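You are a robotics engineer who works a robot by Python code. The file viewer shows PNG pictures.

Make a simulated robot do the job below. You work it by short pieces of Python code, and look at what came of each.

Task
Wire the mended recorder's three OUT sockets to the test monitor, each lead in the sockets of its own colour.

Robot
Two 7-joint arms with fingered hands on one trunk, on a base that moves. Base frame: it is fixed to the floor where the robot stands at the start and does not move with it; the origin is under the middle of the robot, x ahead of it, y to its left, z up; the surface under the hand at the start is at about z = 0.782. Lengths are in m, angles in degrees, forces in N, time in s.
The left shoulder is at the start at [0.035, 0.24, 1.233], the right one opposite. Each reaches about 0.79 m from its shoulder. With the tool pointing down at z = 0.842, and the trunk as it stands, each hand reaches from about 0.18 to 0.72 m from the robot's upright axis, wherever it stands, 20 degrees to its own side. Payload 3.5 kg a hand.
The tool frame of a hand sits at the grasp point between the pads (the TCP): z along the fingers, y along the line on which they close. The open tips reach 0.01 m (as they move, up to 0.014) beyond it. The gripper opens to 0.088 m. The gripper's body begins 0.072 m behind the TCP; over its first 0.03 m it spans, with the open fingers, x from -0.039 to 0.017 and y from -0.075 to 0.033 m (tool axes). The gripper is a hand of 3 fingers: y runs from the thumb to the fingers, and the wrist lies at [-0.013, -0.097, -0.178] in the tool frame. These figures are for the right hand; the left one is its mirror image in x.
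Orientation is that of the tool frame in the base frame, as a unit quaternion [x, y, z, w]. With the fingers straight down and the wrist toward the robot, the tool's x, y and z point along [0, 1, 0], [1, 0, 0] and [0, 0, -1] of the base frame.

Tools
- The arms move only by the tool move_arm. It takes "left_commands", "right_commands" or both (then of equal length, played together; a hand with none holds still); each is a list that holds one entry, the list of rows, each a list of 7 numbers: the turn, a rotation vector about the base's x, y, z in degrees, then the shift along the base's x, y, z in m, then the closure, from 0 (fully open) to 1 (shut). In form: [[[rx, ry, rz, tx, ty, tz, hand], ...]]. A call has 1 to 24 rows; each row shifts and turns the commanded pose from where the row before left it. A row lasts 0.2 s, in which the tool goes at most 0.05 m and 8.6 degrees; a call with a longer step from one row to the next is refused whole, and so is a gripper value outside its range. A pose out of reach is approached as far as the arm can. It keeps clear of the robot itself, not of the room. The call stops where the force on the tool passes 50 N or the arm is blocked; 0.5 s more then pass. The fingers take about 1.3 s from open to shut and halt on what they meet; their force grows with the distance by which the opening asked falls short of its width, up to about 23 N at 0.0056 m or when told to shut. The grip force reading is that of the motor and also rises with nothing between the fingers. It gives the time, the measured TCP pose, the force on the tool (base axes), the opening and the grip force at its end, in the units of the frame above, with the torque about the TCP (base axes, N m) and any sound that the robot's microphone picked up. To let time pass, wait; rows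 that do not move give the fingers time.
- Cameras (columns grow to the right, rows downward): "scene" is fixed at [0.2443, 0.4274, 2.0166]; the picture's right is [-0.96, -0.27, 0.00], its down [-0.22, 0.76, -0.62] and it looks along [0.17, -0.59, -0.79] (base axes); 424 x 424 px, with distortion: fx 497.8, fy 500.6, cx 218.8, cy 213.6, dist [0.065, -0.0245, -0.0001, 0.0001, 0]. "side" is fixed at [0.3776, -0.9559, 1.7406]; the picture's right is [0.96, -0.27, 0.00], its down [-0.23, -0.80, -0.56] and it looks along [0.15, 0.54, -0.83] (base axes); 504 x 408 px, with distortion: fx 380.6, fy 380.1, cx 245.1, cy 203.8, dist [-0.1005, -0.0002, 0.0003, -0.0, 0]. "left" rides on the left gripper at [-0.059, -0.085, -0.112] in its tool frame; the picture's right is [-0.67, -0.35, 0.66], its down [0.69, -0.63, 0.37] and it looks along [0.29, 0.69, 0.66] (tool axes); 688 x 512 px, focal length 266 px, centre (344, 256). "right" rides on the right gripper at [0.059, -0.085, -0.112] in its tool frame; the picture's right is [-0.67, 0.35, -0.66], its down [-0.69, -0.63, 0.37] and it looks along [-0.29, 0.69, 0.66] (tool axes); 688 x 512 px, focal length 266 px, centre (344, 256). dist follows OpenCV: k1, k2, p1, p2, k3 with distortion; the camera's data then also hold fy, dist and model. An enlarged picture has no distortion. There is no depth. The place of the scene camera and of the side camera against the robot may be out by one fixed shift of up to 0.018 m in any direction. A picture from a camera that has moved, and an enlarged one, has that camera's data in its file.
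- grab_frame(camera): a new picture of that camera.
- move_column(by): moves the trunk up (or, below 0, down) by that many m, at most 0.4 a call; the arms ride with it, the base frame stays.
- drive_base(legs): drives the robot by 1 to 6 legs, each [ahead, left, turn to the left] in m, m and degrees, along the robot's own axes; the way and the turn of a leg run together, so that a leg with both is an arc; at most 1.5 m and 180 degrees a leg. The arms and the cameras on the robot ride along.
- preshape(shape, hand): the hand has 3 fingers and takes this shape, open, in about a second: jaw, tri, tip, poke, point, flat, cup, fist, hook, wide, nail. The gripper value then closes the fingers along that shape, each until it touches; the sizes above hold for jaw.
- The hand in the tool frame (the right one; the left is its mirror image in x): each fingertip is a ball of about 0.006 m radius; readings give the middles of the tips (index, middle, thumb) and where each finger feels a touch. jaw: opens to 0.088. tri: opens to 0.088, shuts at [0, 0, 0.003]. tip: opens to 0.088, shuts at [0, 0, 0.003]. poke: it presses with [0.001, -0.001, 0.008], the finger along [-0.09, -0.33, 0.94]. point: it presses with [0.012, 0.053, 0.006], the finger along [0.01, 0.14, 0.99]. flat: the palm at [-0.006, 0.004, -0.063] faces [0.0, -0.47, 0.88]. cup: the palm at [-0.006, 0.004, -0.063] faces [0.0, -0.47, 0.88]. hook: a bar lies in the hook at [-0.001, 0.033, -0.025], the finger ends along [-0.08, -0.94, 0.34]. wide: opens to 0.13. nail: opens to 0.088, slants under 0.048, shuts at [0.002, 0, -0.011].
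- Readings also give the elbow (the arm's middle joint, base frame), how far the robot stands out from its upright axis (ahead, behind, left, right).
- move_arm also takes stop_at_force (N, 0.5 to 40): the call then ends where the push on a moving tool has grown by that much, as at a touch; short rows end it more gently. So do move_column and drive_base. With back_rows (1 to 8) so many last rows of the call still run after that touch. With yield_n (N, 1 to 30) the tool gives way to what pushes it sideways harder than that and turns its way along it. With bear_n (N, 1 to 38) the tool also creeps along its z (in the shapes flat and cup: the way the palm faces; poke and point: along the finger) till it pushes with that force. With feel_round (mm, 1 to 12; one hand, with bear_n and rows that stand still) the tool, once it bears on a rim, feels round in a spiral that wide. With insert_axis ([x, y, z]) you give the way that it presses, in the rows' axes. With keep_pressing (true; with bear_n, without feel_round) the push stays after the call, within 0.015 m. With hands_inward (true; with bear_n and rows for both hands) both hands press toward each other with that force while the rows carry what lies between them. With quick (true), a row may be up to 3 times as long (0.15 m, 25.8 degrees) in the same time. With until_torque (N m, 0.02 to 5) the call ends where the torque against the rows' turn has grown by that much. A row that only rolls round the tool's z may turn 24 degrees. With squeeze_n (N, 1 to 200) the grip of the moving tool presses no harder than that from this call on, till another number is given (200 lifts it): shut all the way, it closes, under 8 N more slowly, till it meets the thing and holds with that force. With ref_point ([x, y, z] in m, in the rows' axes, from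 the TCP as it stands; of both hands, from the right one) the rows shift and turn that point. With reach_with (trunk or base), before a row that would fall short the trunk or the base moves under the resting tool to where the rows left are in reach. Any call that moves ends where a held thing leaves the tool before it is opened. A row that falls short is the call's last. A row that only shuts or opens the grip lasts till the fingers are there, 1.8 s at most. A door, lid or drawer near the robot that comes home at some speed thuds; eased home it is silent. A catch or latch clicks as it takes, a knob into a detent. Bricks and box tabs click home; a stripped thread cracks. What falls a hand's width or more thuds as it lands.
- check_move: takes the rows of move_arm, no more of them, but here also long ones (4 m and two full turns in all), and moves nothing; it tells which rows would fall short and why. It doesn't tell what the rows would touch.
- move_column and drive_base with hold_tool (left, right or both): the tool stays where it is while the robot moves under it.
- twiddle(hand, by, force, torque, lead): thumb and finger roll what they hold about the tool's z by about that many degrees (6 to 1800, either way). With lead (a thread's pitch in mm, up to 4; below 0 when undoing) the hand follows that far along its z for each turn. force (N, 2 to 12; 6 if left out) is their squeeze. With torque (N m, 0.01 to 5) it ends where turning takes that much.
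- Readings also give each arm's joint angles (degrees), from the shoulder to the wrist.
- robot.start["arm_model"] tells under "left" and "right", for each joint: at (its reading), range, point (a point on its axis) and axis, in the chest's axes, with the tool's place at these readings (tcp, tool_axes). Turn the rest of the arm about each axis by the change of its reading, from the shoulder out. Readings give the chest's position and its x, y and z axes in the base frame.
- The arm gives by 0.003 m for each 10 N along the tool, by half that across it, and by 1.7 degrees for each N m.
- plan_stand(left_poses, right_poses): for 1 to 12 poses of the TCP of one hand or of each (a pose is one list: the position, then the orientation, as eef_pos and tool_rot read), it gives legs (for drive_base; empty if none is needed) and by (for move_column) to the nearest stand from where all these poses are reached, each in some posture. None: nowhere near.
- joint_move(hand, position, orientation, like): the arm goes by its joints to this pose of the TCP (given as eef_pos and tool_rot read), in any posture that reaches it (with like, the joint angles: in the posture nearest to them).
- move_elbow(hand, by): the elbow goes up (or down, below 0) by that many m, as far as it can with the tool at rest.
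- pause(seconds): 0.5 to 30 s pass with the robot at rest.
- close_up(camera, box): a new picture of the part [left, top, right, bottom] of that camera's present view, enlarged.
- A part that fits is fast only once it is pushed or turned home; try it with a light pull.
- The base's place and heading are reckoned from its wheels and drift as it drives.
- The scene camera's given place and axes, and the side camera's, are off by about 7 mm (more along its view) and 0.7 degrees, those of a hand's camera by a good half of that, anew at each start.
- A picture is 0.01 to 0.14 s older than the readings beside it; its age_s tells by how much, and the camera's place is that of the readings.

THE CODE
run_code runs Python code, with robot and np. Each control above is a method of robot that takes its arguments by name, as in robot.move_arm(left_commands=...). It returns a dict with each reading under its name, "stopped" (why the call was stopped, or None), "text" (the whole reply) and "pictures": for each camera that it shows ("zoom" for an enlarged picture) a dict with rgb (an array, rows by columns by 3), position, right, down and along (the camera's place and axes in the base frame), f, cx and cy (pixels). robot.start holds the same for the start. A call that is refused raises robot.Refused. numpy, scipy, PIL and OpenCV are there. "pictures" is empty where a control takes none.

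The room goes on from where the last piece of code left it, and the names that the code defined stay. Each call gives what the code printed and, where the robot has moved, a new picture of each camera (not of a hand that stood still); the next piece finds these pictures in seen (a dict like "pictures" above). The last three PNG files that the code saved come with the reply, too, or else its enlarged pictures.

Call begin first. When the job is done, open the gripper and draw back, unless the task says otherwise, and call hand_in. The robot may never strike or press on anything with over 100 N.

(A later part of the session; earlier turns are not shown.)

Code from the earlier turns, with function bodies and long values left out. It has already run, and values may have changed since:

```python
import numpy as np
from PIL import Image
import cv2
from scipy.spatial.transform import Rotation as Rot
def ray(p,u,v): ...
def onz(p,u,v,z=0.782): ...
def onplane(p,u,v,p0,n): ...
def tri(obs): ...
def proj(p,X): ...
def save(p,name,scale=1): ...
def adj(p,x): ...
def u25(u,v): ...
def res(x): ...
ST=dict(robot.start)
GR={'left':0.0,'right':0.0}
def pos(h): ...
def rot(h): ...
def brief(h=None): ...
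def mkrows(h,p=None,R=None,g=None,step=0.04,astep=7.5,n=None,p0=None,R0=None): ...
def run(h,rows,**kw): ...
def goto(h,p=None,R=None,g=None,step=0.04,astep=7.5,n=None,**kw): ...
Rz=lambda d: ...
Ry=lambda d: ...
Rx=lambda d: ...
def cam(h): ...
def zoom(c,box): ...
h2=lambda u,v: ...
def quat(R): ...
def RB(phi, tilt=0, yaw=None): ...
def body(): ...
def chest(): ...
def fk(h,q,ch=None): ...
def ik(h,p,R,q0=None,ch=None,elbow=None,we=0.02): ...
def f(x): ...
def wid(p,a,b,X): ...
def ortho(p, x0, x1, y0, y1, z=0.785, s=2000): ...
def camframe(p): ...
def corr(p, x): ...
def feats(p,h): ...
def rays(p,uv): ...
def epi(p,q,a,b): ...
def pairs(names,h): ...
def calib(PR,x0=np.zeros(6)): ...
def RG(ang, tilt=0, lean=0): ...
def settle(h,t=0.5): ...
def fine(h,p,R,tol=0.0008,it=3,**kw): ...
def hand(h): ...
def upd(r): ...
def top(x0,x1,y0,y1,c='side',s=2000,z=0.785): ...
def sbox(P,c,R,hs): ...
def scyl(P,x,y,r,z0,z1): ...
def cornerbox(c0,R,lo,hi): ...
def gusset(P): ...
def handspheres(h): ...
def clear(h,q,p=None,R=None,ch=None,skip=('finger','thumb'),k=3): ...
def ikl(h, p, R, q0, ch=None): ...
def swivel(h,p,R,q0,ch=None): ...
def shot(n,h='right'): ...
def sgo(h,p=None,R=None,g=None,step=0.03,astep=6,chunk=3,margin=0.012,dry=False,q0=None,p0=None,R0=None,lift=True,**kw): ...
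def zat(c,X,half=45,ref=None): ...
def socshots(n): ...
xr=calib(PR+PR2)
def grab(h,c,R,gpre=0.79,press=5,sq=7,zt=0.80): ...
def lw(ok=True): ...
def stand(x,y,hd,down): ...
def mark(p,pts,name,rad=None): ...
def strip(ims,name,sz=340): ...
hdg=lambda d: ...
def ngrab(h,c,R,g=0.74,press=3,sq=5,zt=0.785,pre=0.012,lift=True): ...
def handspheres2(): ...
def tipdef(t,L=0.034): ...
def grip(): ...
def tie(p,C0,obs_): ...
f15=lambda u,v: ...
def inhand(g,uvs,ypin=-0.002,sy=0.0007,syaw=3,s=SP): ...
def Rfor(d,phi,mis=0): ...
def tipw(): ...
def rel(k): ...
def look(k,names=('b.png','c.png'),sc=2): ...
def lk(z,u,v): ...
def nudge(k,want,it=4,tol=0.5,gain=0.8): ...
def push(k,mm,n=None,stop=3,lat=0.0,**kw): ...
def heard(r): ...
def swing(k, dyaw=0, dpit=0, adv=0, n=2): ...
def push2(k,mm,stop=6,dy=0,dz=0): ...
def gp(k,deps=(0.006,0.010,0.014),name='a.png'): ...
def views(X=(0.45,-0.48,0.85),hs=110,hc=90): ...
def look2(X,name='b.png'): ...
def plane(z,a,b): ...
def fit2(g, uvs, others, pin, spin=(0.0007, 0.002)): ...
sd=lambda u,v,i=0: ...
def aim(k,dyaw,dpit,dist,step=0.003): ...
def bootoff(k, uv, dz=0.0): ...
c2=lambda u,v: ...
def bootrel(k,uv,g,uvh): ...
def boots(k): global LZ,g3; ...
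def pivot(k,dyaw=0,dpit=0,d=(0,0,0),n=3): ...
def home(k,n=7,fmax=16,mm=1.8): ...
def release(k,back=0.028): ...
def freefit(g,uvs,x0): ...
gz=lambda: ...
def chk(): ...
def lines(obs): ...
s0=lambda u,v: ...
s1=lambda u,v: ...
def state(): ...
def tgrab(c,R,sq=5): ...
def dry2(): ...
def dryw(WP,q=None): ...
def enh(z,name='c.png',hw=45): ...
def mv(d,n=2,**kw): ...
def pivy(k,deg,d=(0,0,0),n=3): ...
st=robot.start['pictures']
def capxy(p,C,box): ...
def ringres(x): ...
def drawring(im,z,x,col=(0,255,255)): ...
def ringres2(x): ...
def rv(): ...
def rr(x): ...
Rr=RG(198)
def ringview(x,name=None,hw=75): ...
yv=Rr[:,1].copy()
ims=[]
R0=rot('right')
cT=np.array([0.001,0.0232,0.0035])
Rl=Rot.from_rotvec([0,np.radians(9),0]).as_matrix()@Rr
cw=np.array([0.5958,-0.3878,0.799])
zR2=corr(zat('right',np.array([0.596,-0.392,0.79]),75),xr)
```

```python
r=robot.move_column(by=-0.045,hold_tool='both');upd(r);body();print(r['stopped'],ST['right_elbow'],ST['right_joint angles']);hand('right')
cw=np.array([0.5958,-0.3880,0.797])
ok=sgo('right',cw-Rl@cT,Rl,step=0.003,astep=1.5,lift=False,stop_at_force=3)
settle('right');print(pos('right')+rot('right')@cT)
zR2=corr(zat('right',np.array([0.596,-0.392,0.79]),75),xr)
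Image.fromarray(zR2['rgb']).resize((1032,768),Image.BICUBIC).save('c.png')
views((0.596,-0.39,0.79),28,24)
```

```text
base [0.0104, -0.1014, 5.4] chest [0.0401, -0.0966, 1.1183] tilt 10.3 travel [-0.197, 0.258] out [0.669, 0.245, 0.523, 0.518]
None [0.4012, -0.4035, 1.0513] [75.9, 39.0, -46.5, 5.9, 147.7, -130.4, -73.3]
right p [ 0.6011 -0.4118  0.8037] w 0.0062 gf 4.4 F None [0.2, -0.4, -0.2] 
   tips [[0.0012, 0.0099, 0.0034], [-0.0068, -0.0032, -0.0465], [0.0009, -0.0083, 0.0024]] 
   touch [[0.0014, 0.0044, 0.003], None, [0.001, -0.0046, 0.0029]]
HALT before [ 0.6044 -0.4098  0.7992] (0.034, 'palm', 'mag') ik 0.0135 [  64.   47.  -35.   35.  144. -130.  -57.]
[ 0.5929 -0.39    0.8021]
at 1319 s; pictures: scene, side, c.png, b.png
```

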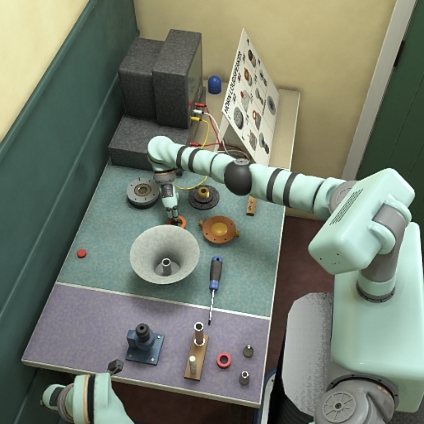

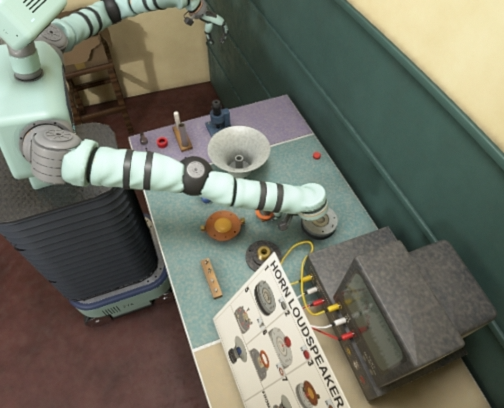

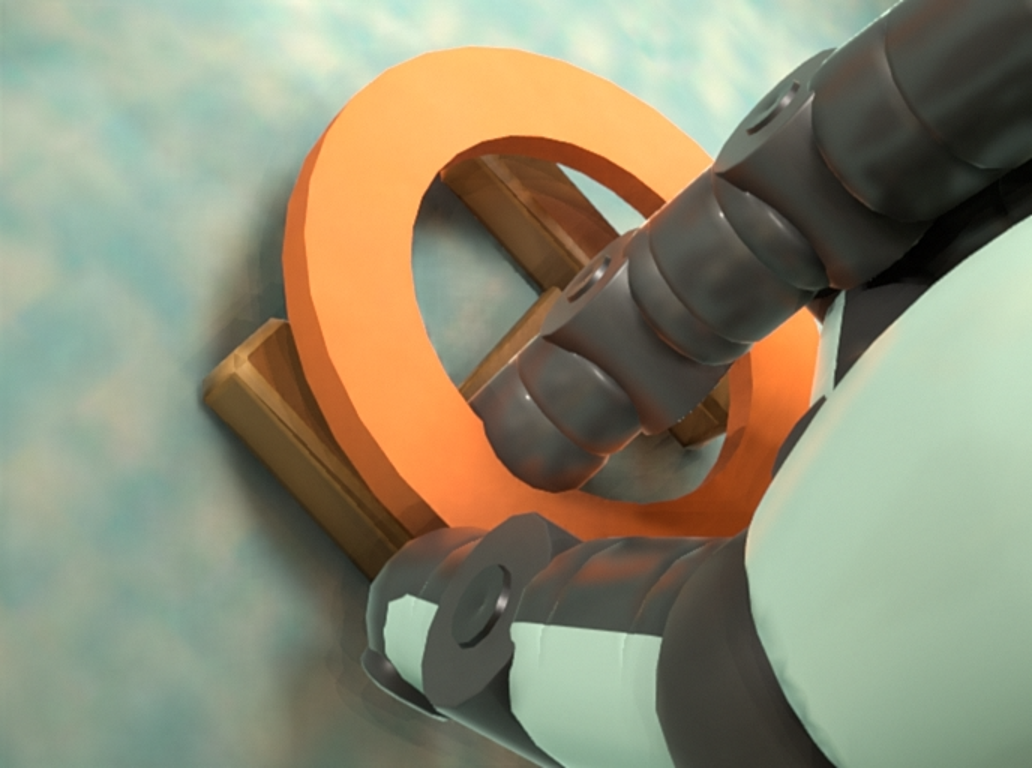

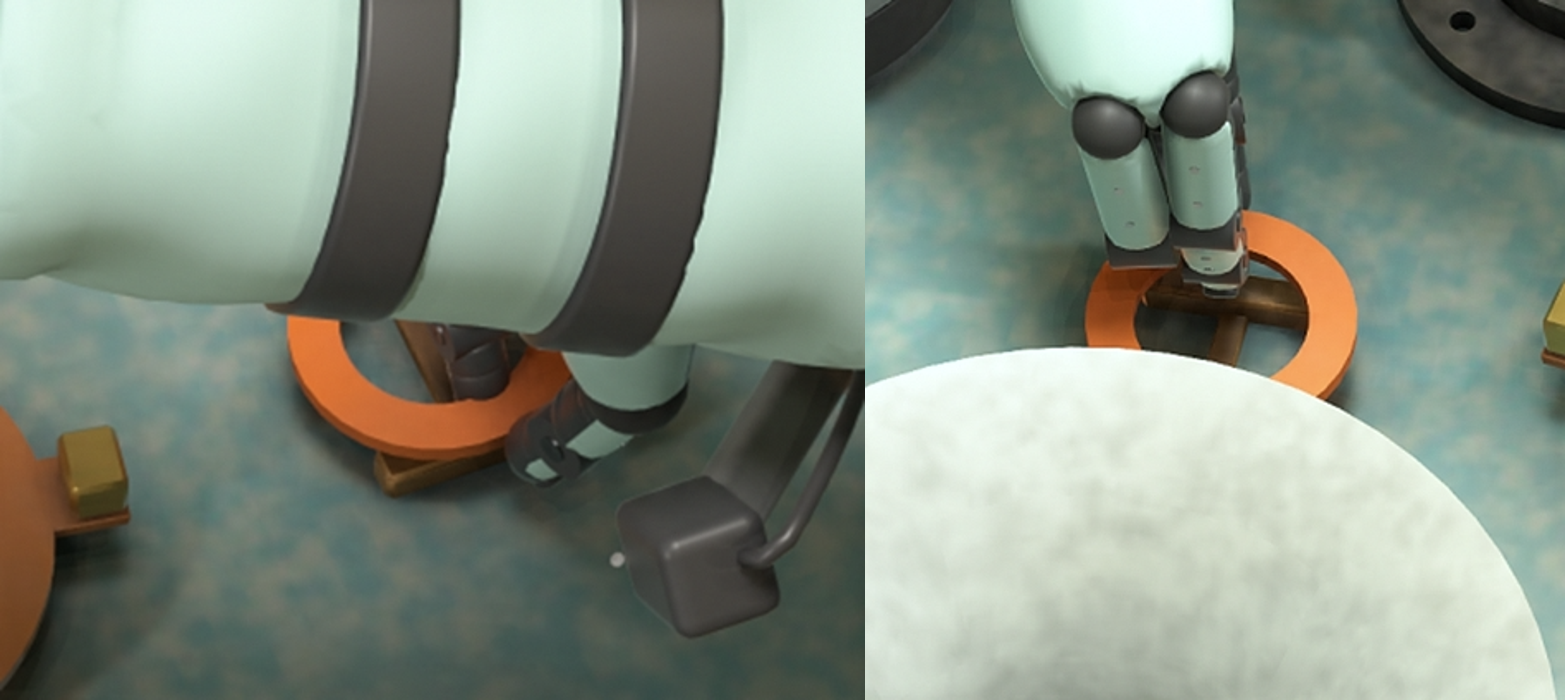

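```python
print(r['text'][:600])
R3=Rot.from_rotvec([0,np.radians(2.5),0]).as_matrix()@Rr
cw0=np.array([0.5925,-0.390,0.803])
rows=mkrows('right',cw0-R3@cT,R3,None,0.003,1.2,None)
print(robot.check_move(right_commands=[rows])['text'][:400])
r=run('right',rows);print(ST['right_joint angles']);hand('right')
r=robot.move_column(by=-0.045,hold_tool='both');upd(r);body();print(r['text'][:300],ST['right_elbow'],ST['right_joint angles']);hand('right')
```

```text
clock: 1318.9
left_eef_pos: [0.6021, 0.2189, 0.9783]
left_tool_rot: [0.709, 0.705, 0.001, -0.001]
left_wrist_force: [0.4, 0.4, 0.3]
left_moment: [-0.03, -0.04, -0.02]
left_width: 0.0204
left_grip_force: 0.0
left_shape: jaw
left_fingertips: [[-0.005, 0.0156, 0.0033], [0.0099, 0.0146, 0.0029], [0.0001, -0.0158, 0.0025]]
left_joint angles: [66.2, 61.6, -36.0, 95.5, 86.6, -93.0, 63.3]
left_elbow: [0.2697, 0.3742, 1.0737]
right_eef_pos: [0.6011, -0.4118, 0.8037]
right_tool_rot: [-0.157, 0.985, 0.012, -0.065]
right_wrist_force: [0.2, -0.4, -0.2]
right_moment: [0.02, 0.0, 0.0]
right_width: 0.0062
rig
every row is in reach
right fingertips at the last pose, as now bent (base frame): [[0.595, -0.404, 0.803], [0.609, -0.413, 0.852], [0.601, -0.421, 0.804]]
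[63.0, 51.2, -40.7, 39.9, 144.4, -119.1, -65.6]
right p [ 0.5985 -0.4125  0.8062] w 0.0062 gf 4.1 F None [-0.4, 0.5, -0.3] 
   tips [[0.0012, 0.0099, 0.0034], [-0.0068, -0.0032, -0.0465], [0.0009, -0.0083, 0.0024]] 
   touch [[0.0013, 0.0046, 0.0027], None, [0.0016, -0.0047, 0.0037]]
base [0.0104, -0.1014, 5.4] chest [0.0606, -0.0947, 1.0692] tilt 14.0 travel [-0.152, 0.303] out [0.663, 0.245, 0.53, 0.527]
clock: 1322.2
left_eef_pos: [0.6034, 0.2189, 0.9793]
left_tool_rot: [0.709, 0.705, 0.002, 0.0]
left_wrist_force: [-0.2, 0.5, -0.1]
left_moment: [0.01, 0.02, -0.01]
left_width: 0.0204
left_grip_force: 0.1
left_shape: jaw
left_fingertips: [[-0.005, 0.0156, 0.0033], [0.0099, 0.0146, 0.0029], [0.0001, - [0.3541, -0.5181, 0.9937] [62.8, 61.0, -37.5, 57.1, 150.1, -120.4, -54.6]
right p [ 0.5987 -0.4116  0.8064] w 0.0062 gf 3.7 F None [-0.4, 0.3, 0.4] 
   tips [[0.0012, 0.0099, 0.0034], [-0.0068, -0.0032, -0.0465], [0.0009, -0.0083, 0.0024]] 
   touch [[0.0011, 0.0052, 0.003], None, [0.0016, -0.005, 0.0034]]
at 1322 s; pictures: scene, right, side
```

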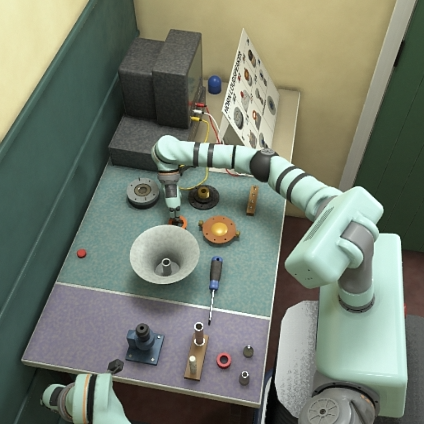

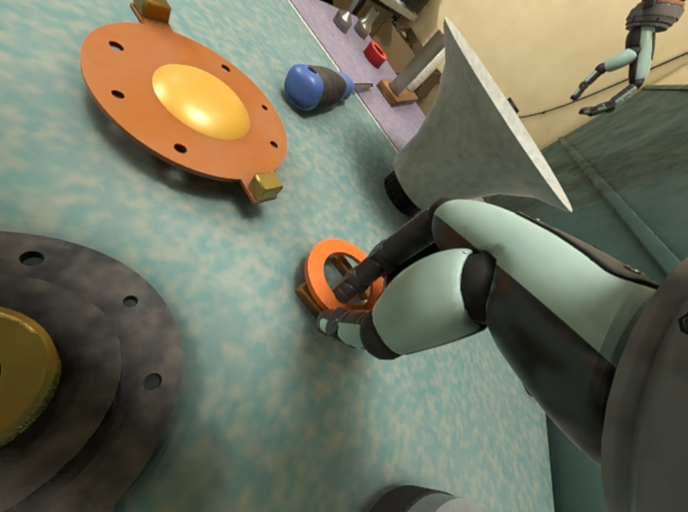

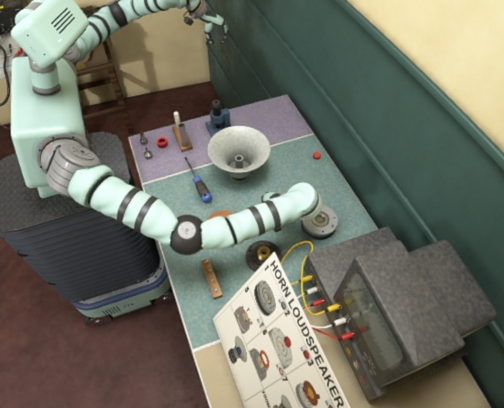

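```python
cw=np.array([0.5958,-0.3882,0.796])
ok=sgo('right',cw-Rl@cT,Rl,step=0.003,astep=1.5,lift=False,stop_at_force=3)
settle('right');print(pos('right')+rot('right')@cT)
ims=[rv()]
if ok:
    r=run('right',[[0,0,0,0,0,-0.0008,1.0]]*7,stop_at_force=2);settle('right');hand('right');print(pos('right')+rot('right')@cT);ims.append(rv())
strip(ims,'a.png',650)
views((0.596,-0.39,0.79),28,24)
```

```text
right at [ 0.6042 -0.4112  0.799 ] q [  69.   55.  -42.   43.  155. -130.  -52.] el [0.3829, -0.4857, 0.9975] worst (0.033, 'palm', 'mag') now (0.034, 'palm', 'mag')
[ 0.5956 -0.3898  0.797 ]
stopped: stopped in row 4 (right hand): the force on the tool changed by as much as was asked; the commanded pose now lies on the row's line, as far along as the tool got
right p [ 0.6041 -0.4127  0.7984] w 0.0063 gf 3.9 F [0.23, 0.28, 0.59] [0.9, -0.1, 1.1] 
   tips [[0.0012, 0.0099, 0.0034], [-0.0068, -0.0032, -0.0465], [0.0009, -0.0083, 0.0024]] 
   touch [[0.0014, 0.0055, 0.0035], None, [0.0001, -0.005, 0.0031]]
[ 0.5956 -0.3909  0.7961]
at 1326 s; pictures: scene, right, side, a.png, b.png
```

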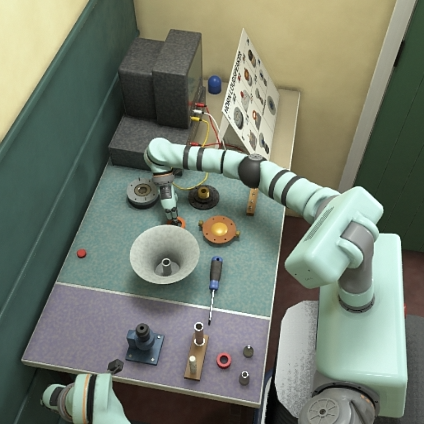

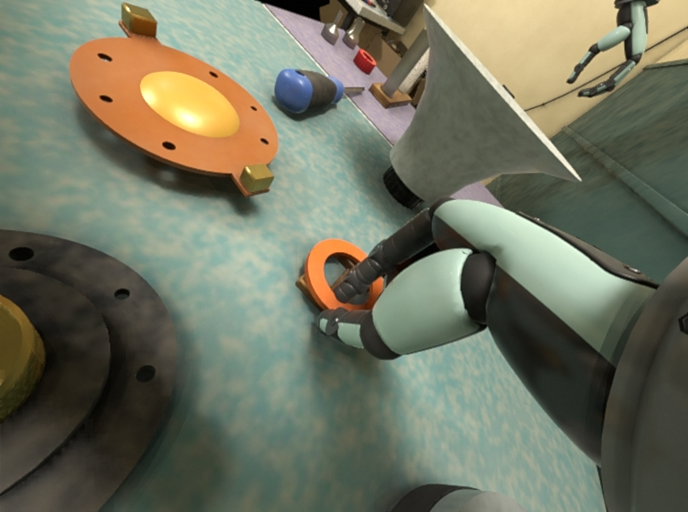

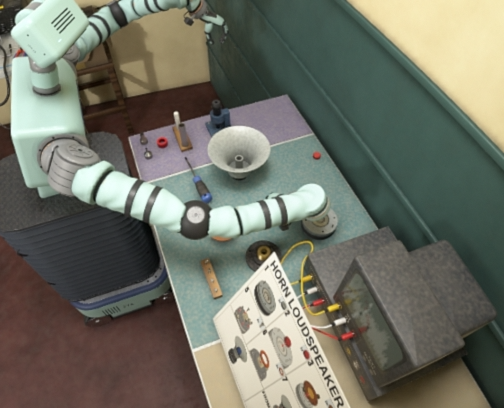

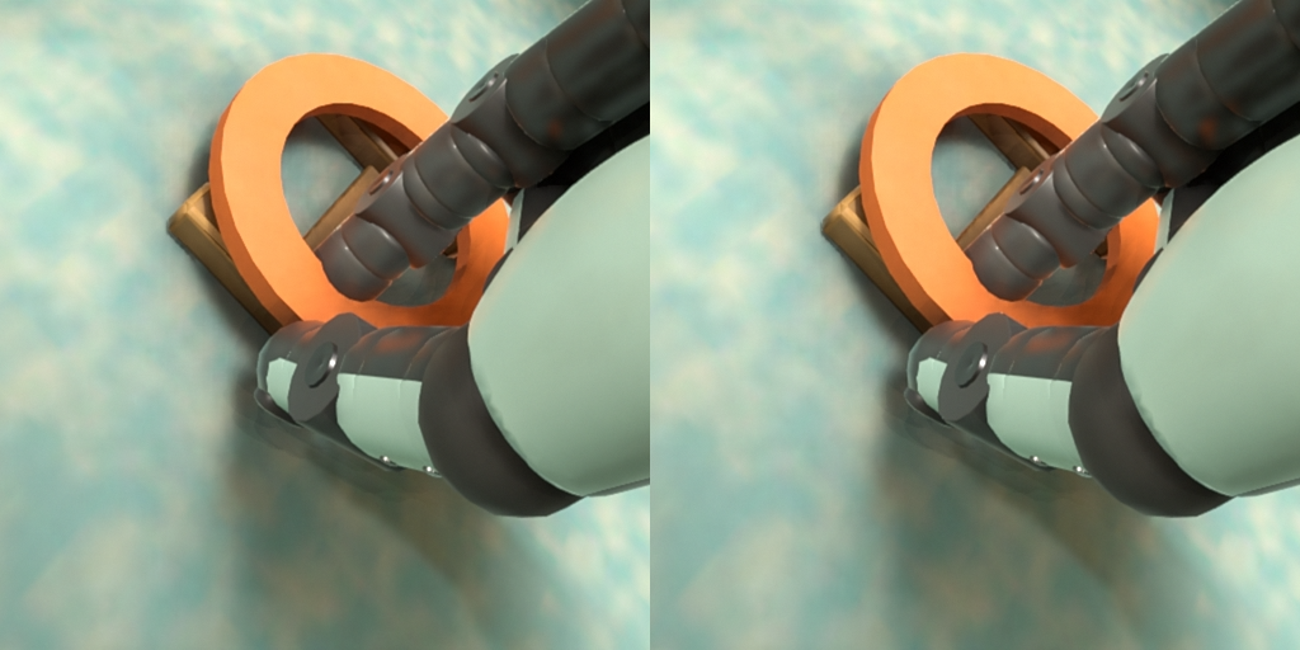

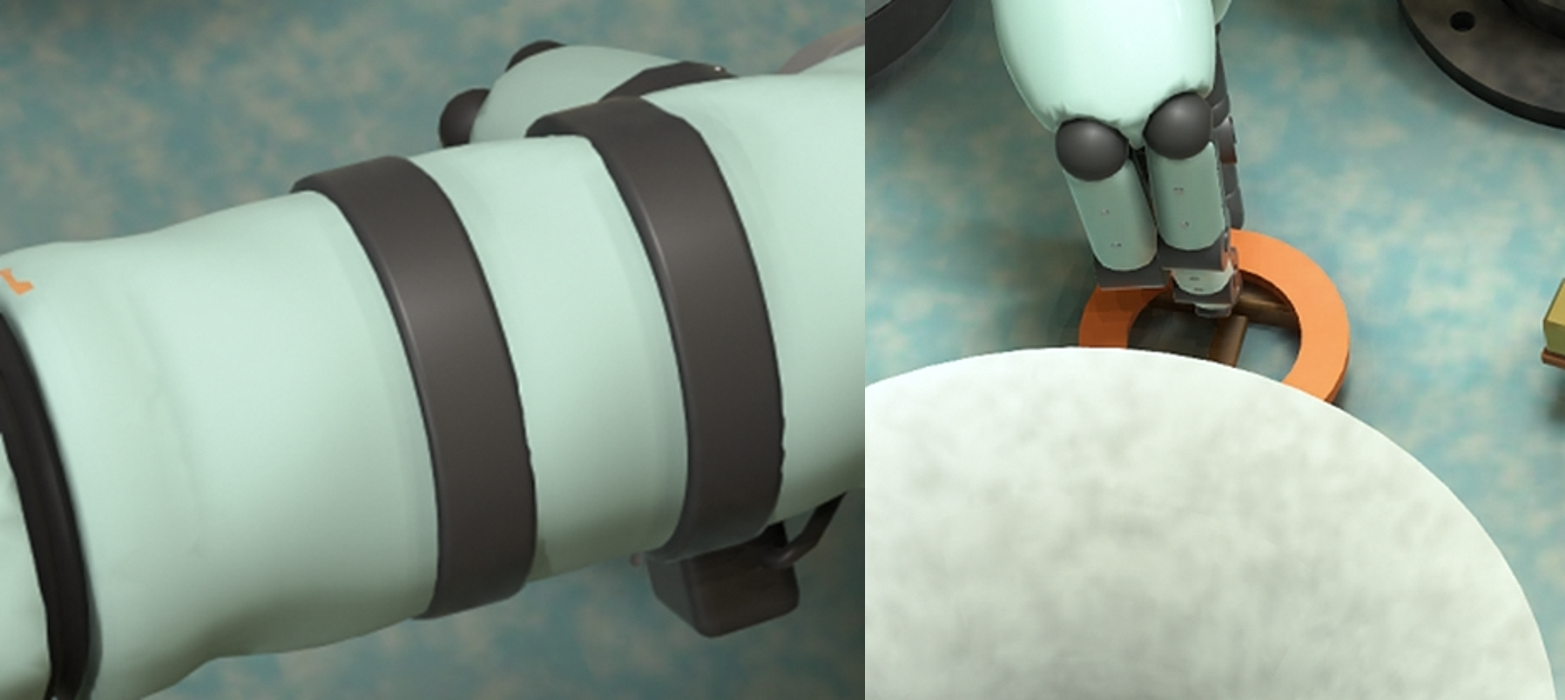

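```python
run('right',[[0,0,0,0,0.0012,0,1.0]]*2);settle('right');print(pos('right')+rot('right')@cT,ST['right_mean force'])
ims=[rv()]
r=run('right',[[0,0,0,0,0,-0.0008,1.0]]*6,stop_at_force=2.2);settle('right');hand('right');print(pos('right')+rot('right')@cT);ims.append(rv())
strip(ims,'a.png',650)
views((0.596,-0.39,0.79),28,24)
```

```text
[ 0.5959 -0.388   0.7951] [-0.21, 0.69, -0.1]
right p [ 0.6034 -0.4089  0.7939] w 0.006 gf 4.0 F [0.28, 0.79, 1.84] [0.3, 0.5, 1.3] 
   tips [[0.0012, 0.0099, 0.0034], [-0.0068, -0.0032, -0.0465], [0.0009, -0.0083, 0.0024]] 
   touch [[0.0012, 0.0052, 0.004], None, [0.0003, -0.0043, 0.0021]]
[ 0.5949 -0.3871  0.7916]
at 1329 s; pictures: scene, right, side, a.png, b.png
```

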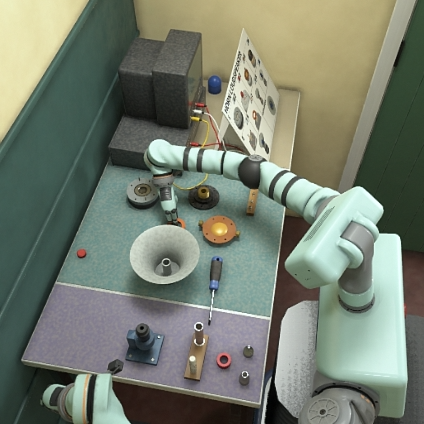

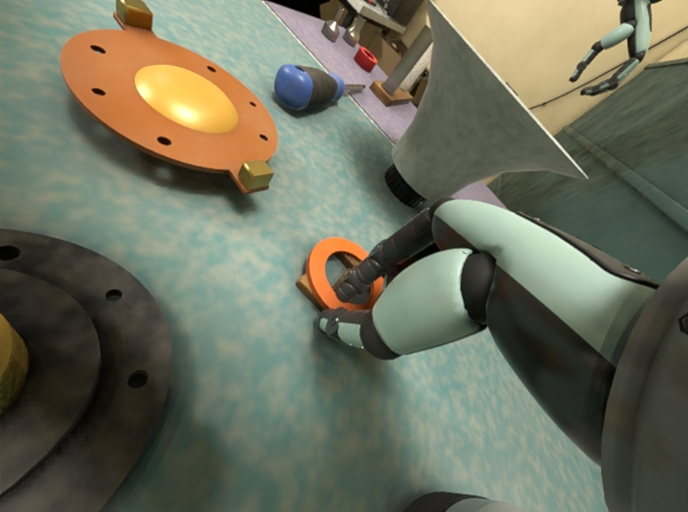

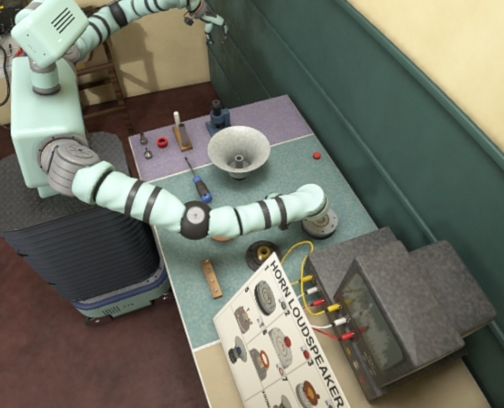

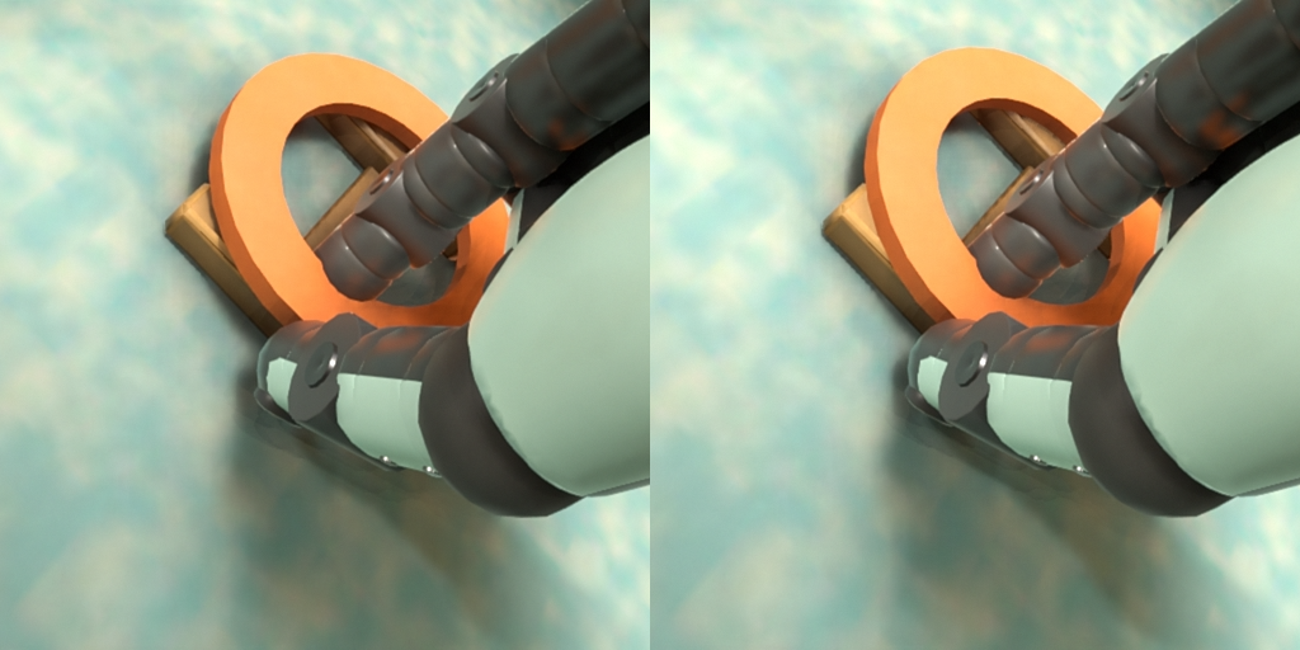

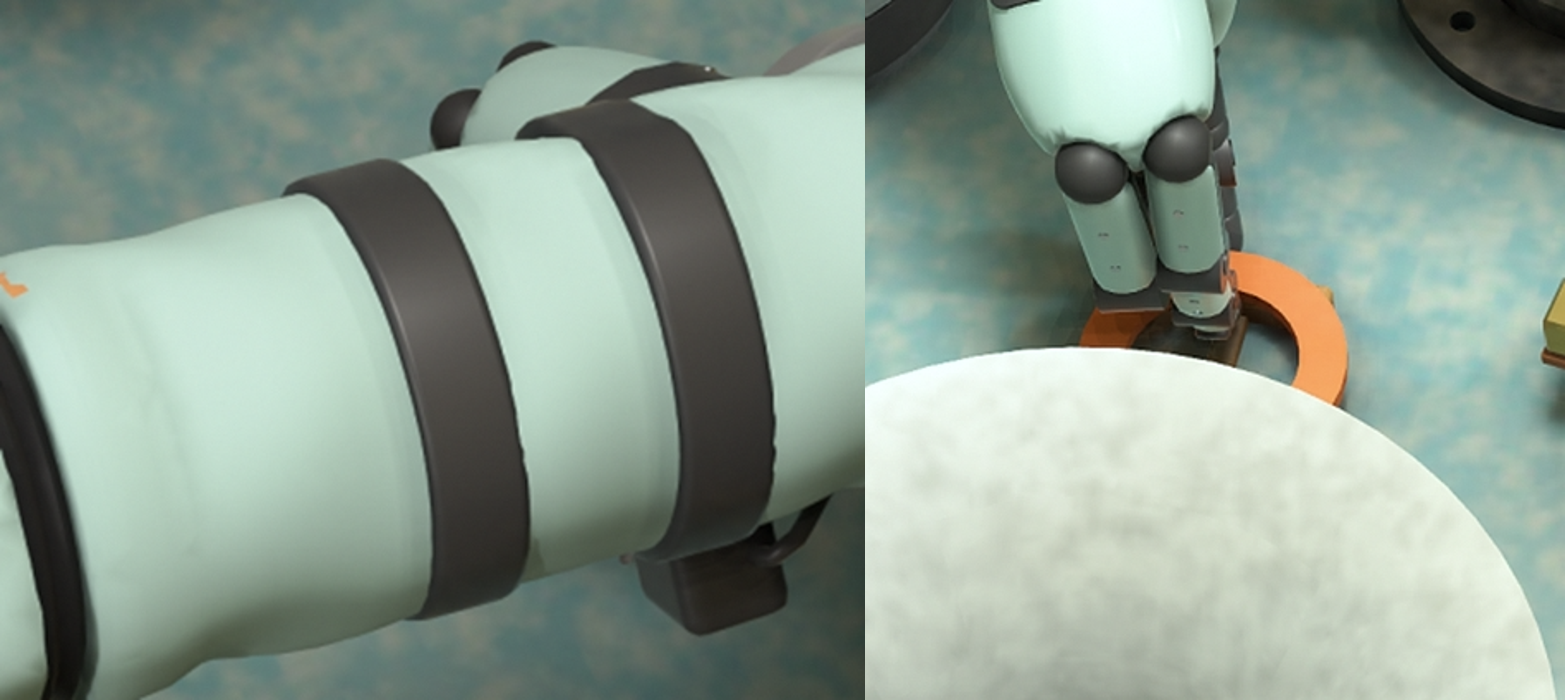

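```python
run('right',[[0,0,0,0,-0.0004,0.0006,1.0]])
run('right',[[0,0,0,0,0,0,0.82]]*4);hand('right');ims=[rv()]
ok=sgo('right',pos('right')+[0,0,0.03],rot('right'),step=0.004,lift=False);ims.append(rv())
if ok: ok=sgo('right',np.array([0.60,-0.41,0.90]),RG(185),step=0.015,lift=False)
strip(ims,'a.png',650)
if ok: ok=sgo('right',np.array([0.63,-0.40,0.99]),RG(130),step=0.025)
views((0.596,-0.39,0.79),28,24)
```

```text
right p [ 0.6034 -0.409   0.7942] w 0.0138 gf 0.0 F [0.24, 0.05, 1.24] [-0.6, 0.5, 2.4] 
   tips [[0.0, 0.0146, 0.0043], [-0.0068, -0.0032, -0.0465], [0.0006, -0.0139, 0.0021]] 
   touch [[-0.0026, 0.016, 0.0103], None, None]
right at [ 0.6029 -0.4084  0.8245] q [  70.   58.  -42.   47.  158. -131.  -47.] el [0.3819, -0.4971, 1.0088] worst (0.034, 'palm', 'mag') now (0.056, 'palm', 'mag')
right at [ 0.6001 -0.4097  0.8999] q [  65.   71.  -34.   70.  152. -113.  -39.] el [0.3378, -0.5501, 1.0369] worst (0.07, 'palm', 'horn') now (0.082, 'upper', 'gusset')
right at [ 0.6314 -0.3985  0.9896] q [ 69.  84. -36.  89. 124. -82.  11.] el [0.3039, -0.5771, 1.0903] worst (0.049, 'upper', 'gusset') now (0.051, 'upper', 'gusset')
at 1341 s; pictures: scene, right, side, a.png, b.png
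```

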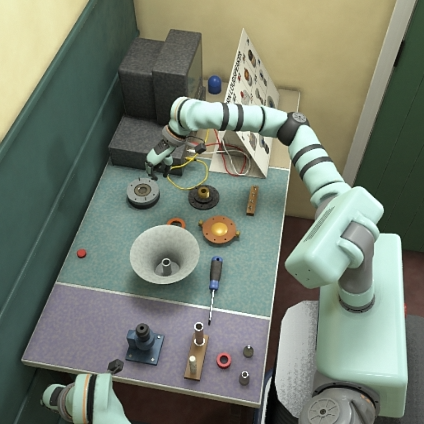

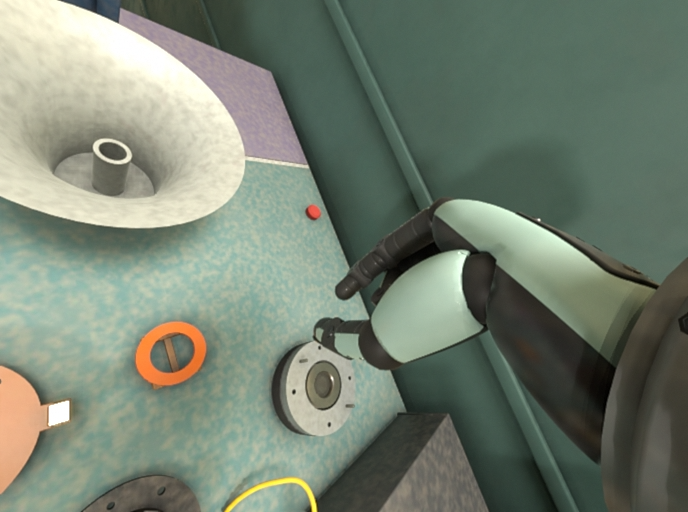

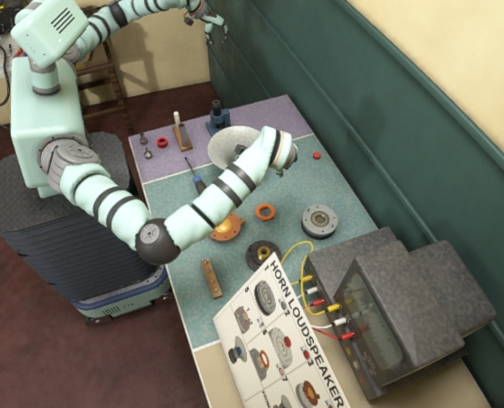

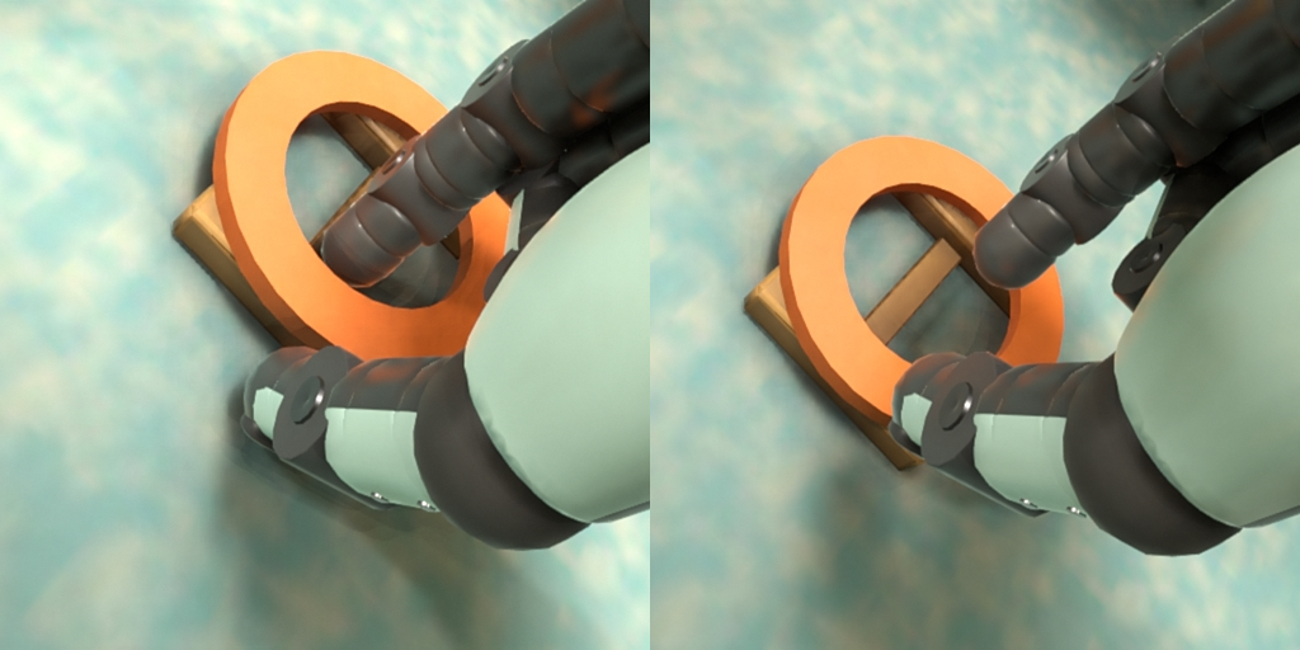

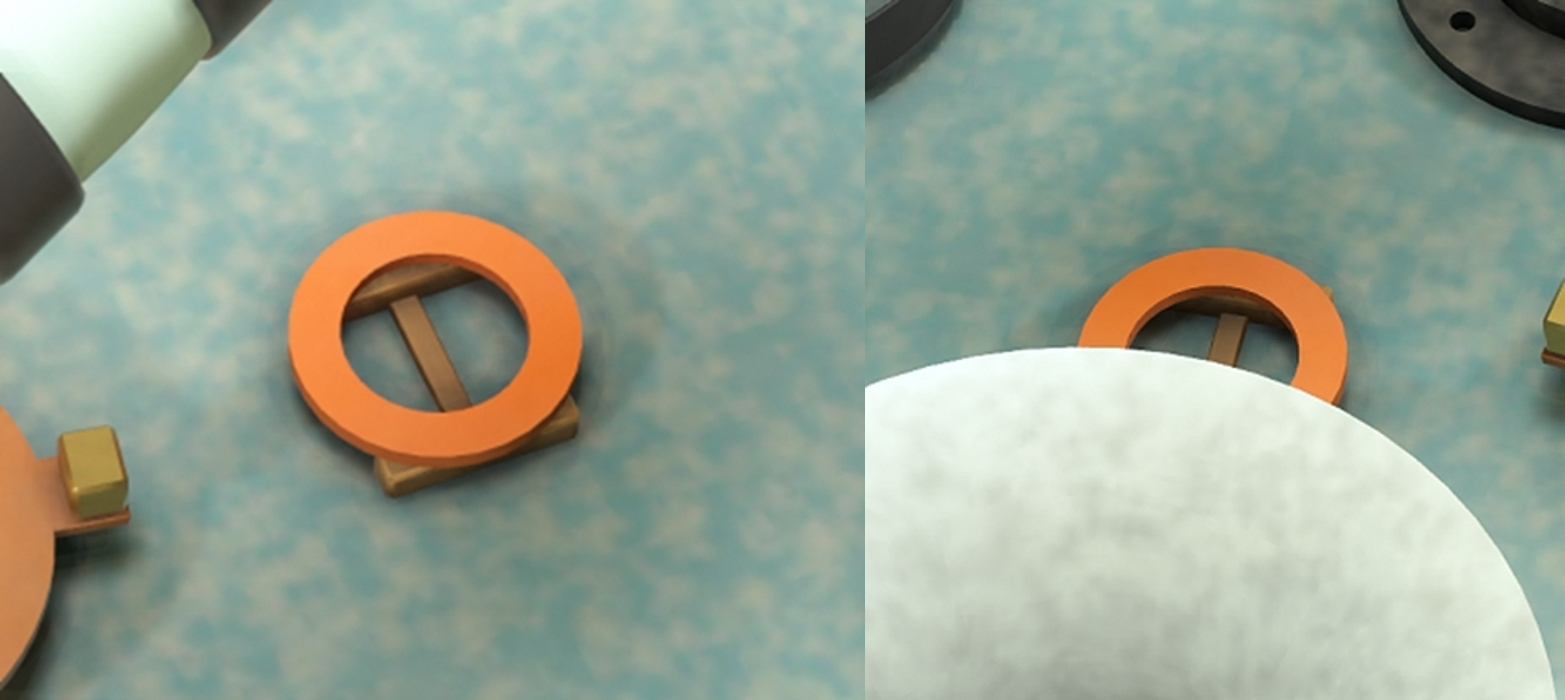

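```python
ok=sgo('right',np.array([0.63,-0.36,1.05]),RG(90),step=0.03)
upd(robot.move_column(by=0.14));body();print(pos('right'),pos('left'))
upd(robot.preshape(shape='jaw',hand='right'));GR['right']=0.0
dryw([((0.50,-0.28,1.16),RG(90))])
ok=sgo('right',np.array([0.50,-0.28,1.16]),RG(90),g=0.0,step=0.03)
run('left',[[0,0,0,-0.02,0,0,0.0]]*4)
hand('left');hand('right')
upd(robot.pause(seconds=3))
now={c:robot.grab_frame(camera=c)['pictures'][c] for c in('scene','side')}
A=np.hstack([cv2.resize(x[20:410,20:310],None,fx=2.6,fy=2.6,interpolation=cv2.INTER_CUBIC) for x in (st['scene']['rgb'],now['scene']['rgb'])]);Image.fromarray(A).save('a.png')
A=np.hstack([cv2.resize(x[90:408,120:480],None,fx=2.6,fy=2.6,interpolation=cv2.INTER_CUBIC) for x in (st['side']['rgb'],now['side']['rgb'])]);Image.fromarray(A).save('c.png')
views((0.63,-0.73,0.86),58,52)
```

```text
right at [ 0.6298 -0.3607  1.0501] q [ 90.  82. -49. 100. 107. -99.  75.] el [0.3262, -0.5531, 1.135] worst (0.052, 'upper', 'gusset') now (0.078, 'upper', 'gusset')
base [0.0104, -0.1014, 5.4] chest [0.0111, -0.0982, 1.2162] tilt 4.3 travel [-0.292, 0.162] out [0.666, 0.245, 0.504, 0.527]
[ 0.6315 -0.361   1.1869] [0.6052 0.2197 1.1159]
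dry [ 0.5  -0.28  1.16] q [  84.   78.  -56.  123.  104. -102.  102.] ik 0.0 el [ 0.284 -0.55   1.291] worst (0.071, 'upper', 'gusset')
right at [ 0.5    -0.2798  1.1617] q [  85.   78.  -57.  123.  105. -103.  103.] el [0.2843, -0.5501, 1.2952] worst (0.071, 'upper', 'gusset') now (0.073, 'upper', 'gusset')
left p [0.5238 0.2186 1.1192] w 0.0838 gf 0.0 F None [0.1, -0.5, 0.0] 
   tips [[-0.0051, 0.0492, 0.0022], [0.0094, 0.0493, 0.0032], [0.0004, -0.0497, 0.0011]] 
   touch None
right p [ 0.5001 -0.2797  1.1622] w 0.083 gf 0.1 F None [0.8, -0.4, -0.7] 
   tips [[0.005, 0.0502, 0.0022], [-0.0095, 0.05, 0.0041], [0.0002, -0.0506, 0.0014]] 
   touch None
at 1354 s; pictures: scene, right, left, side, a.png, c.png, b.png
```

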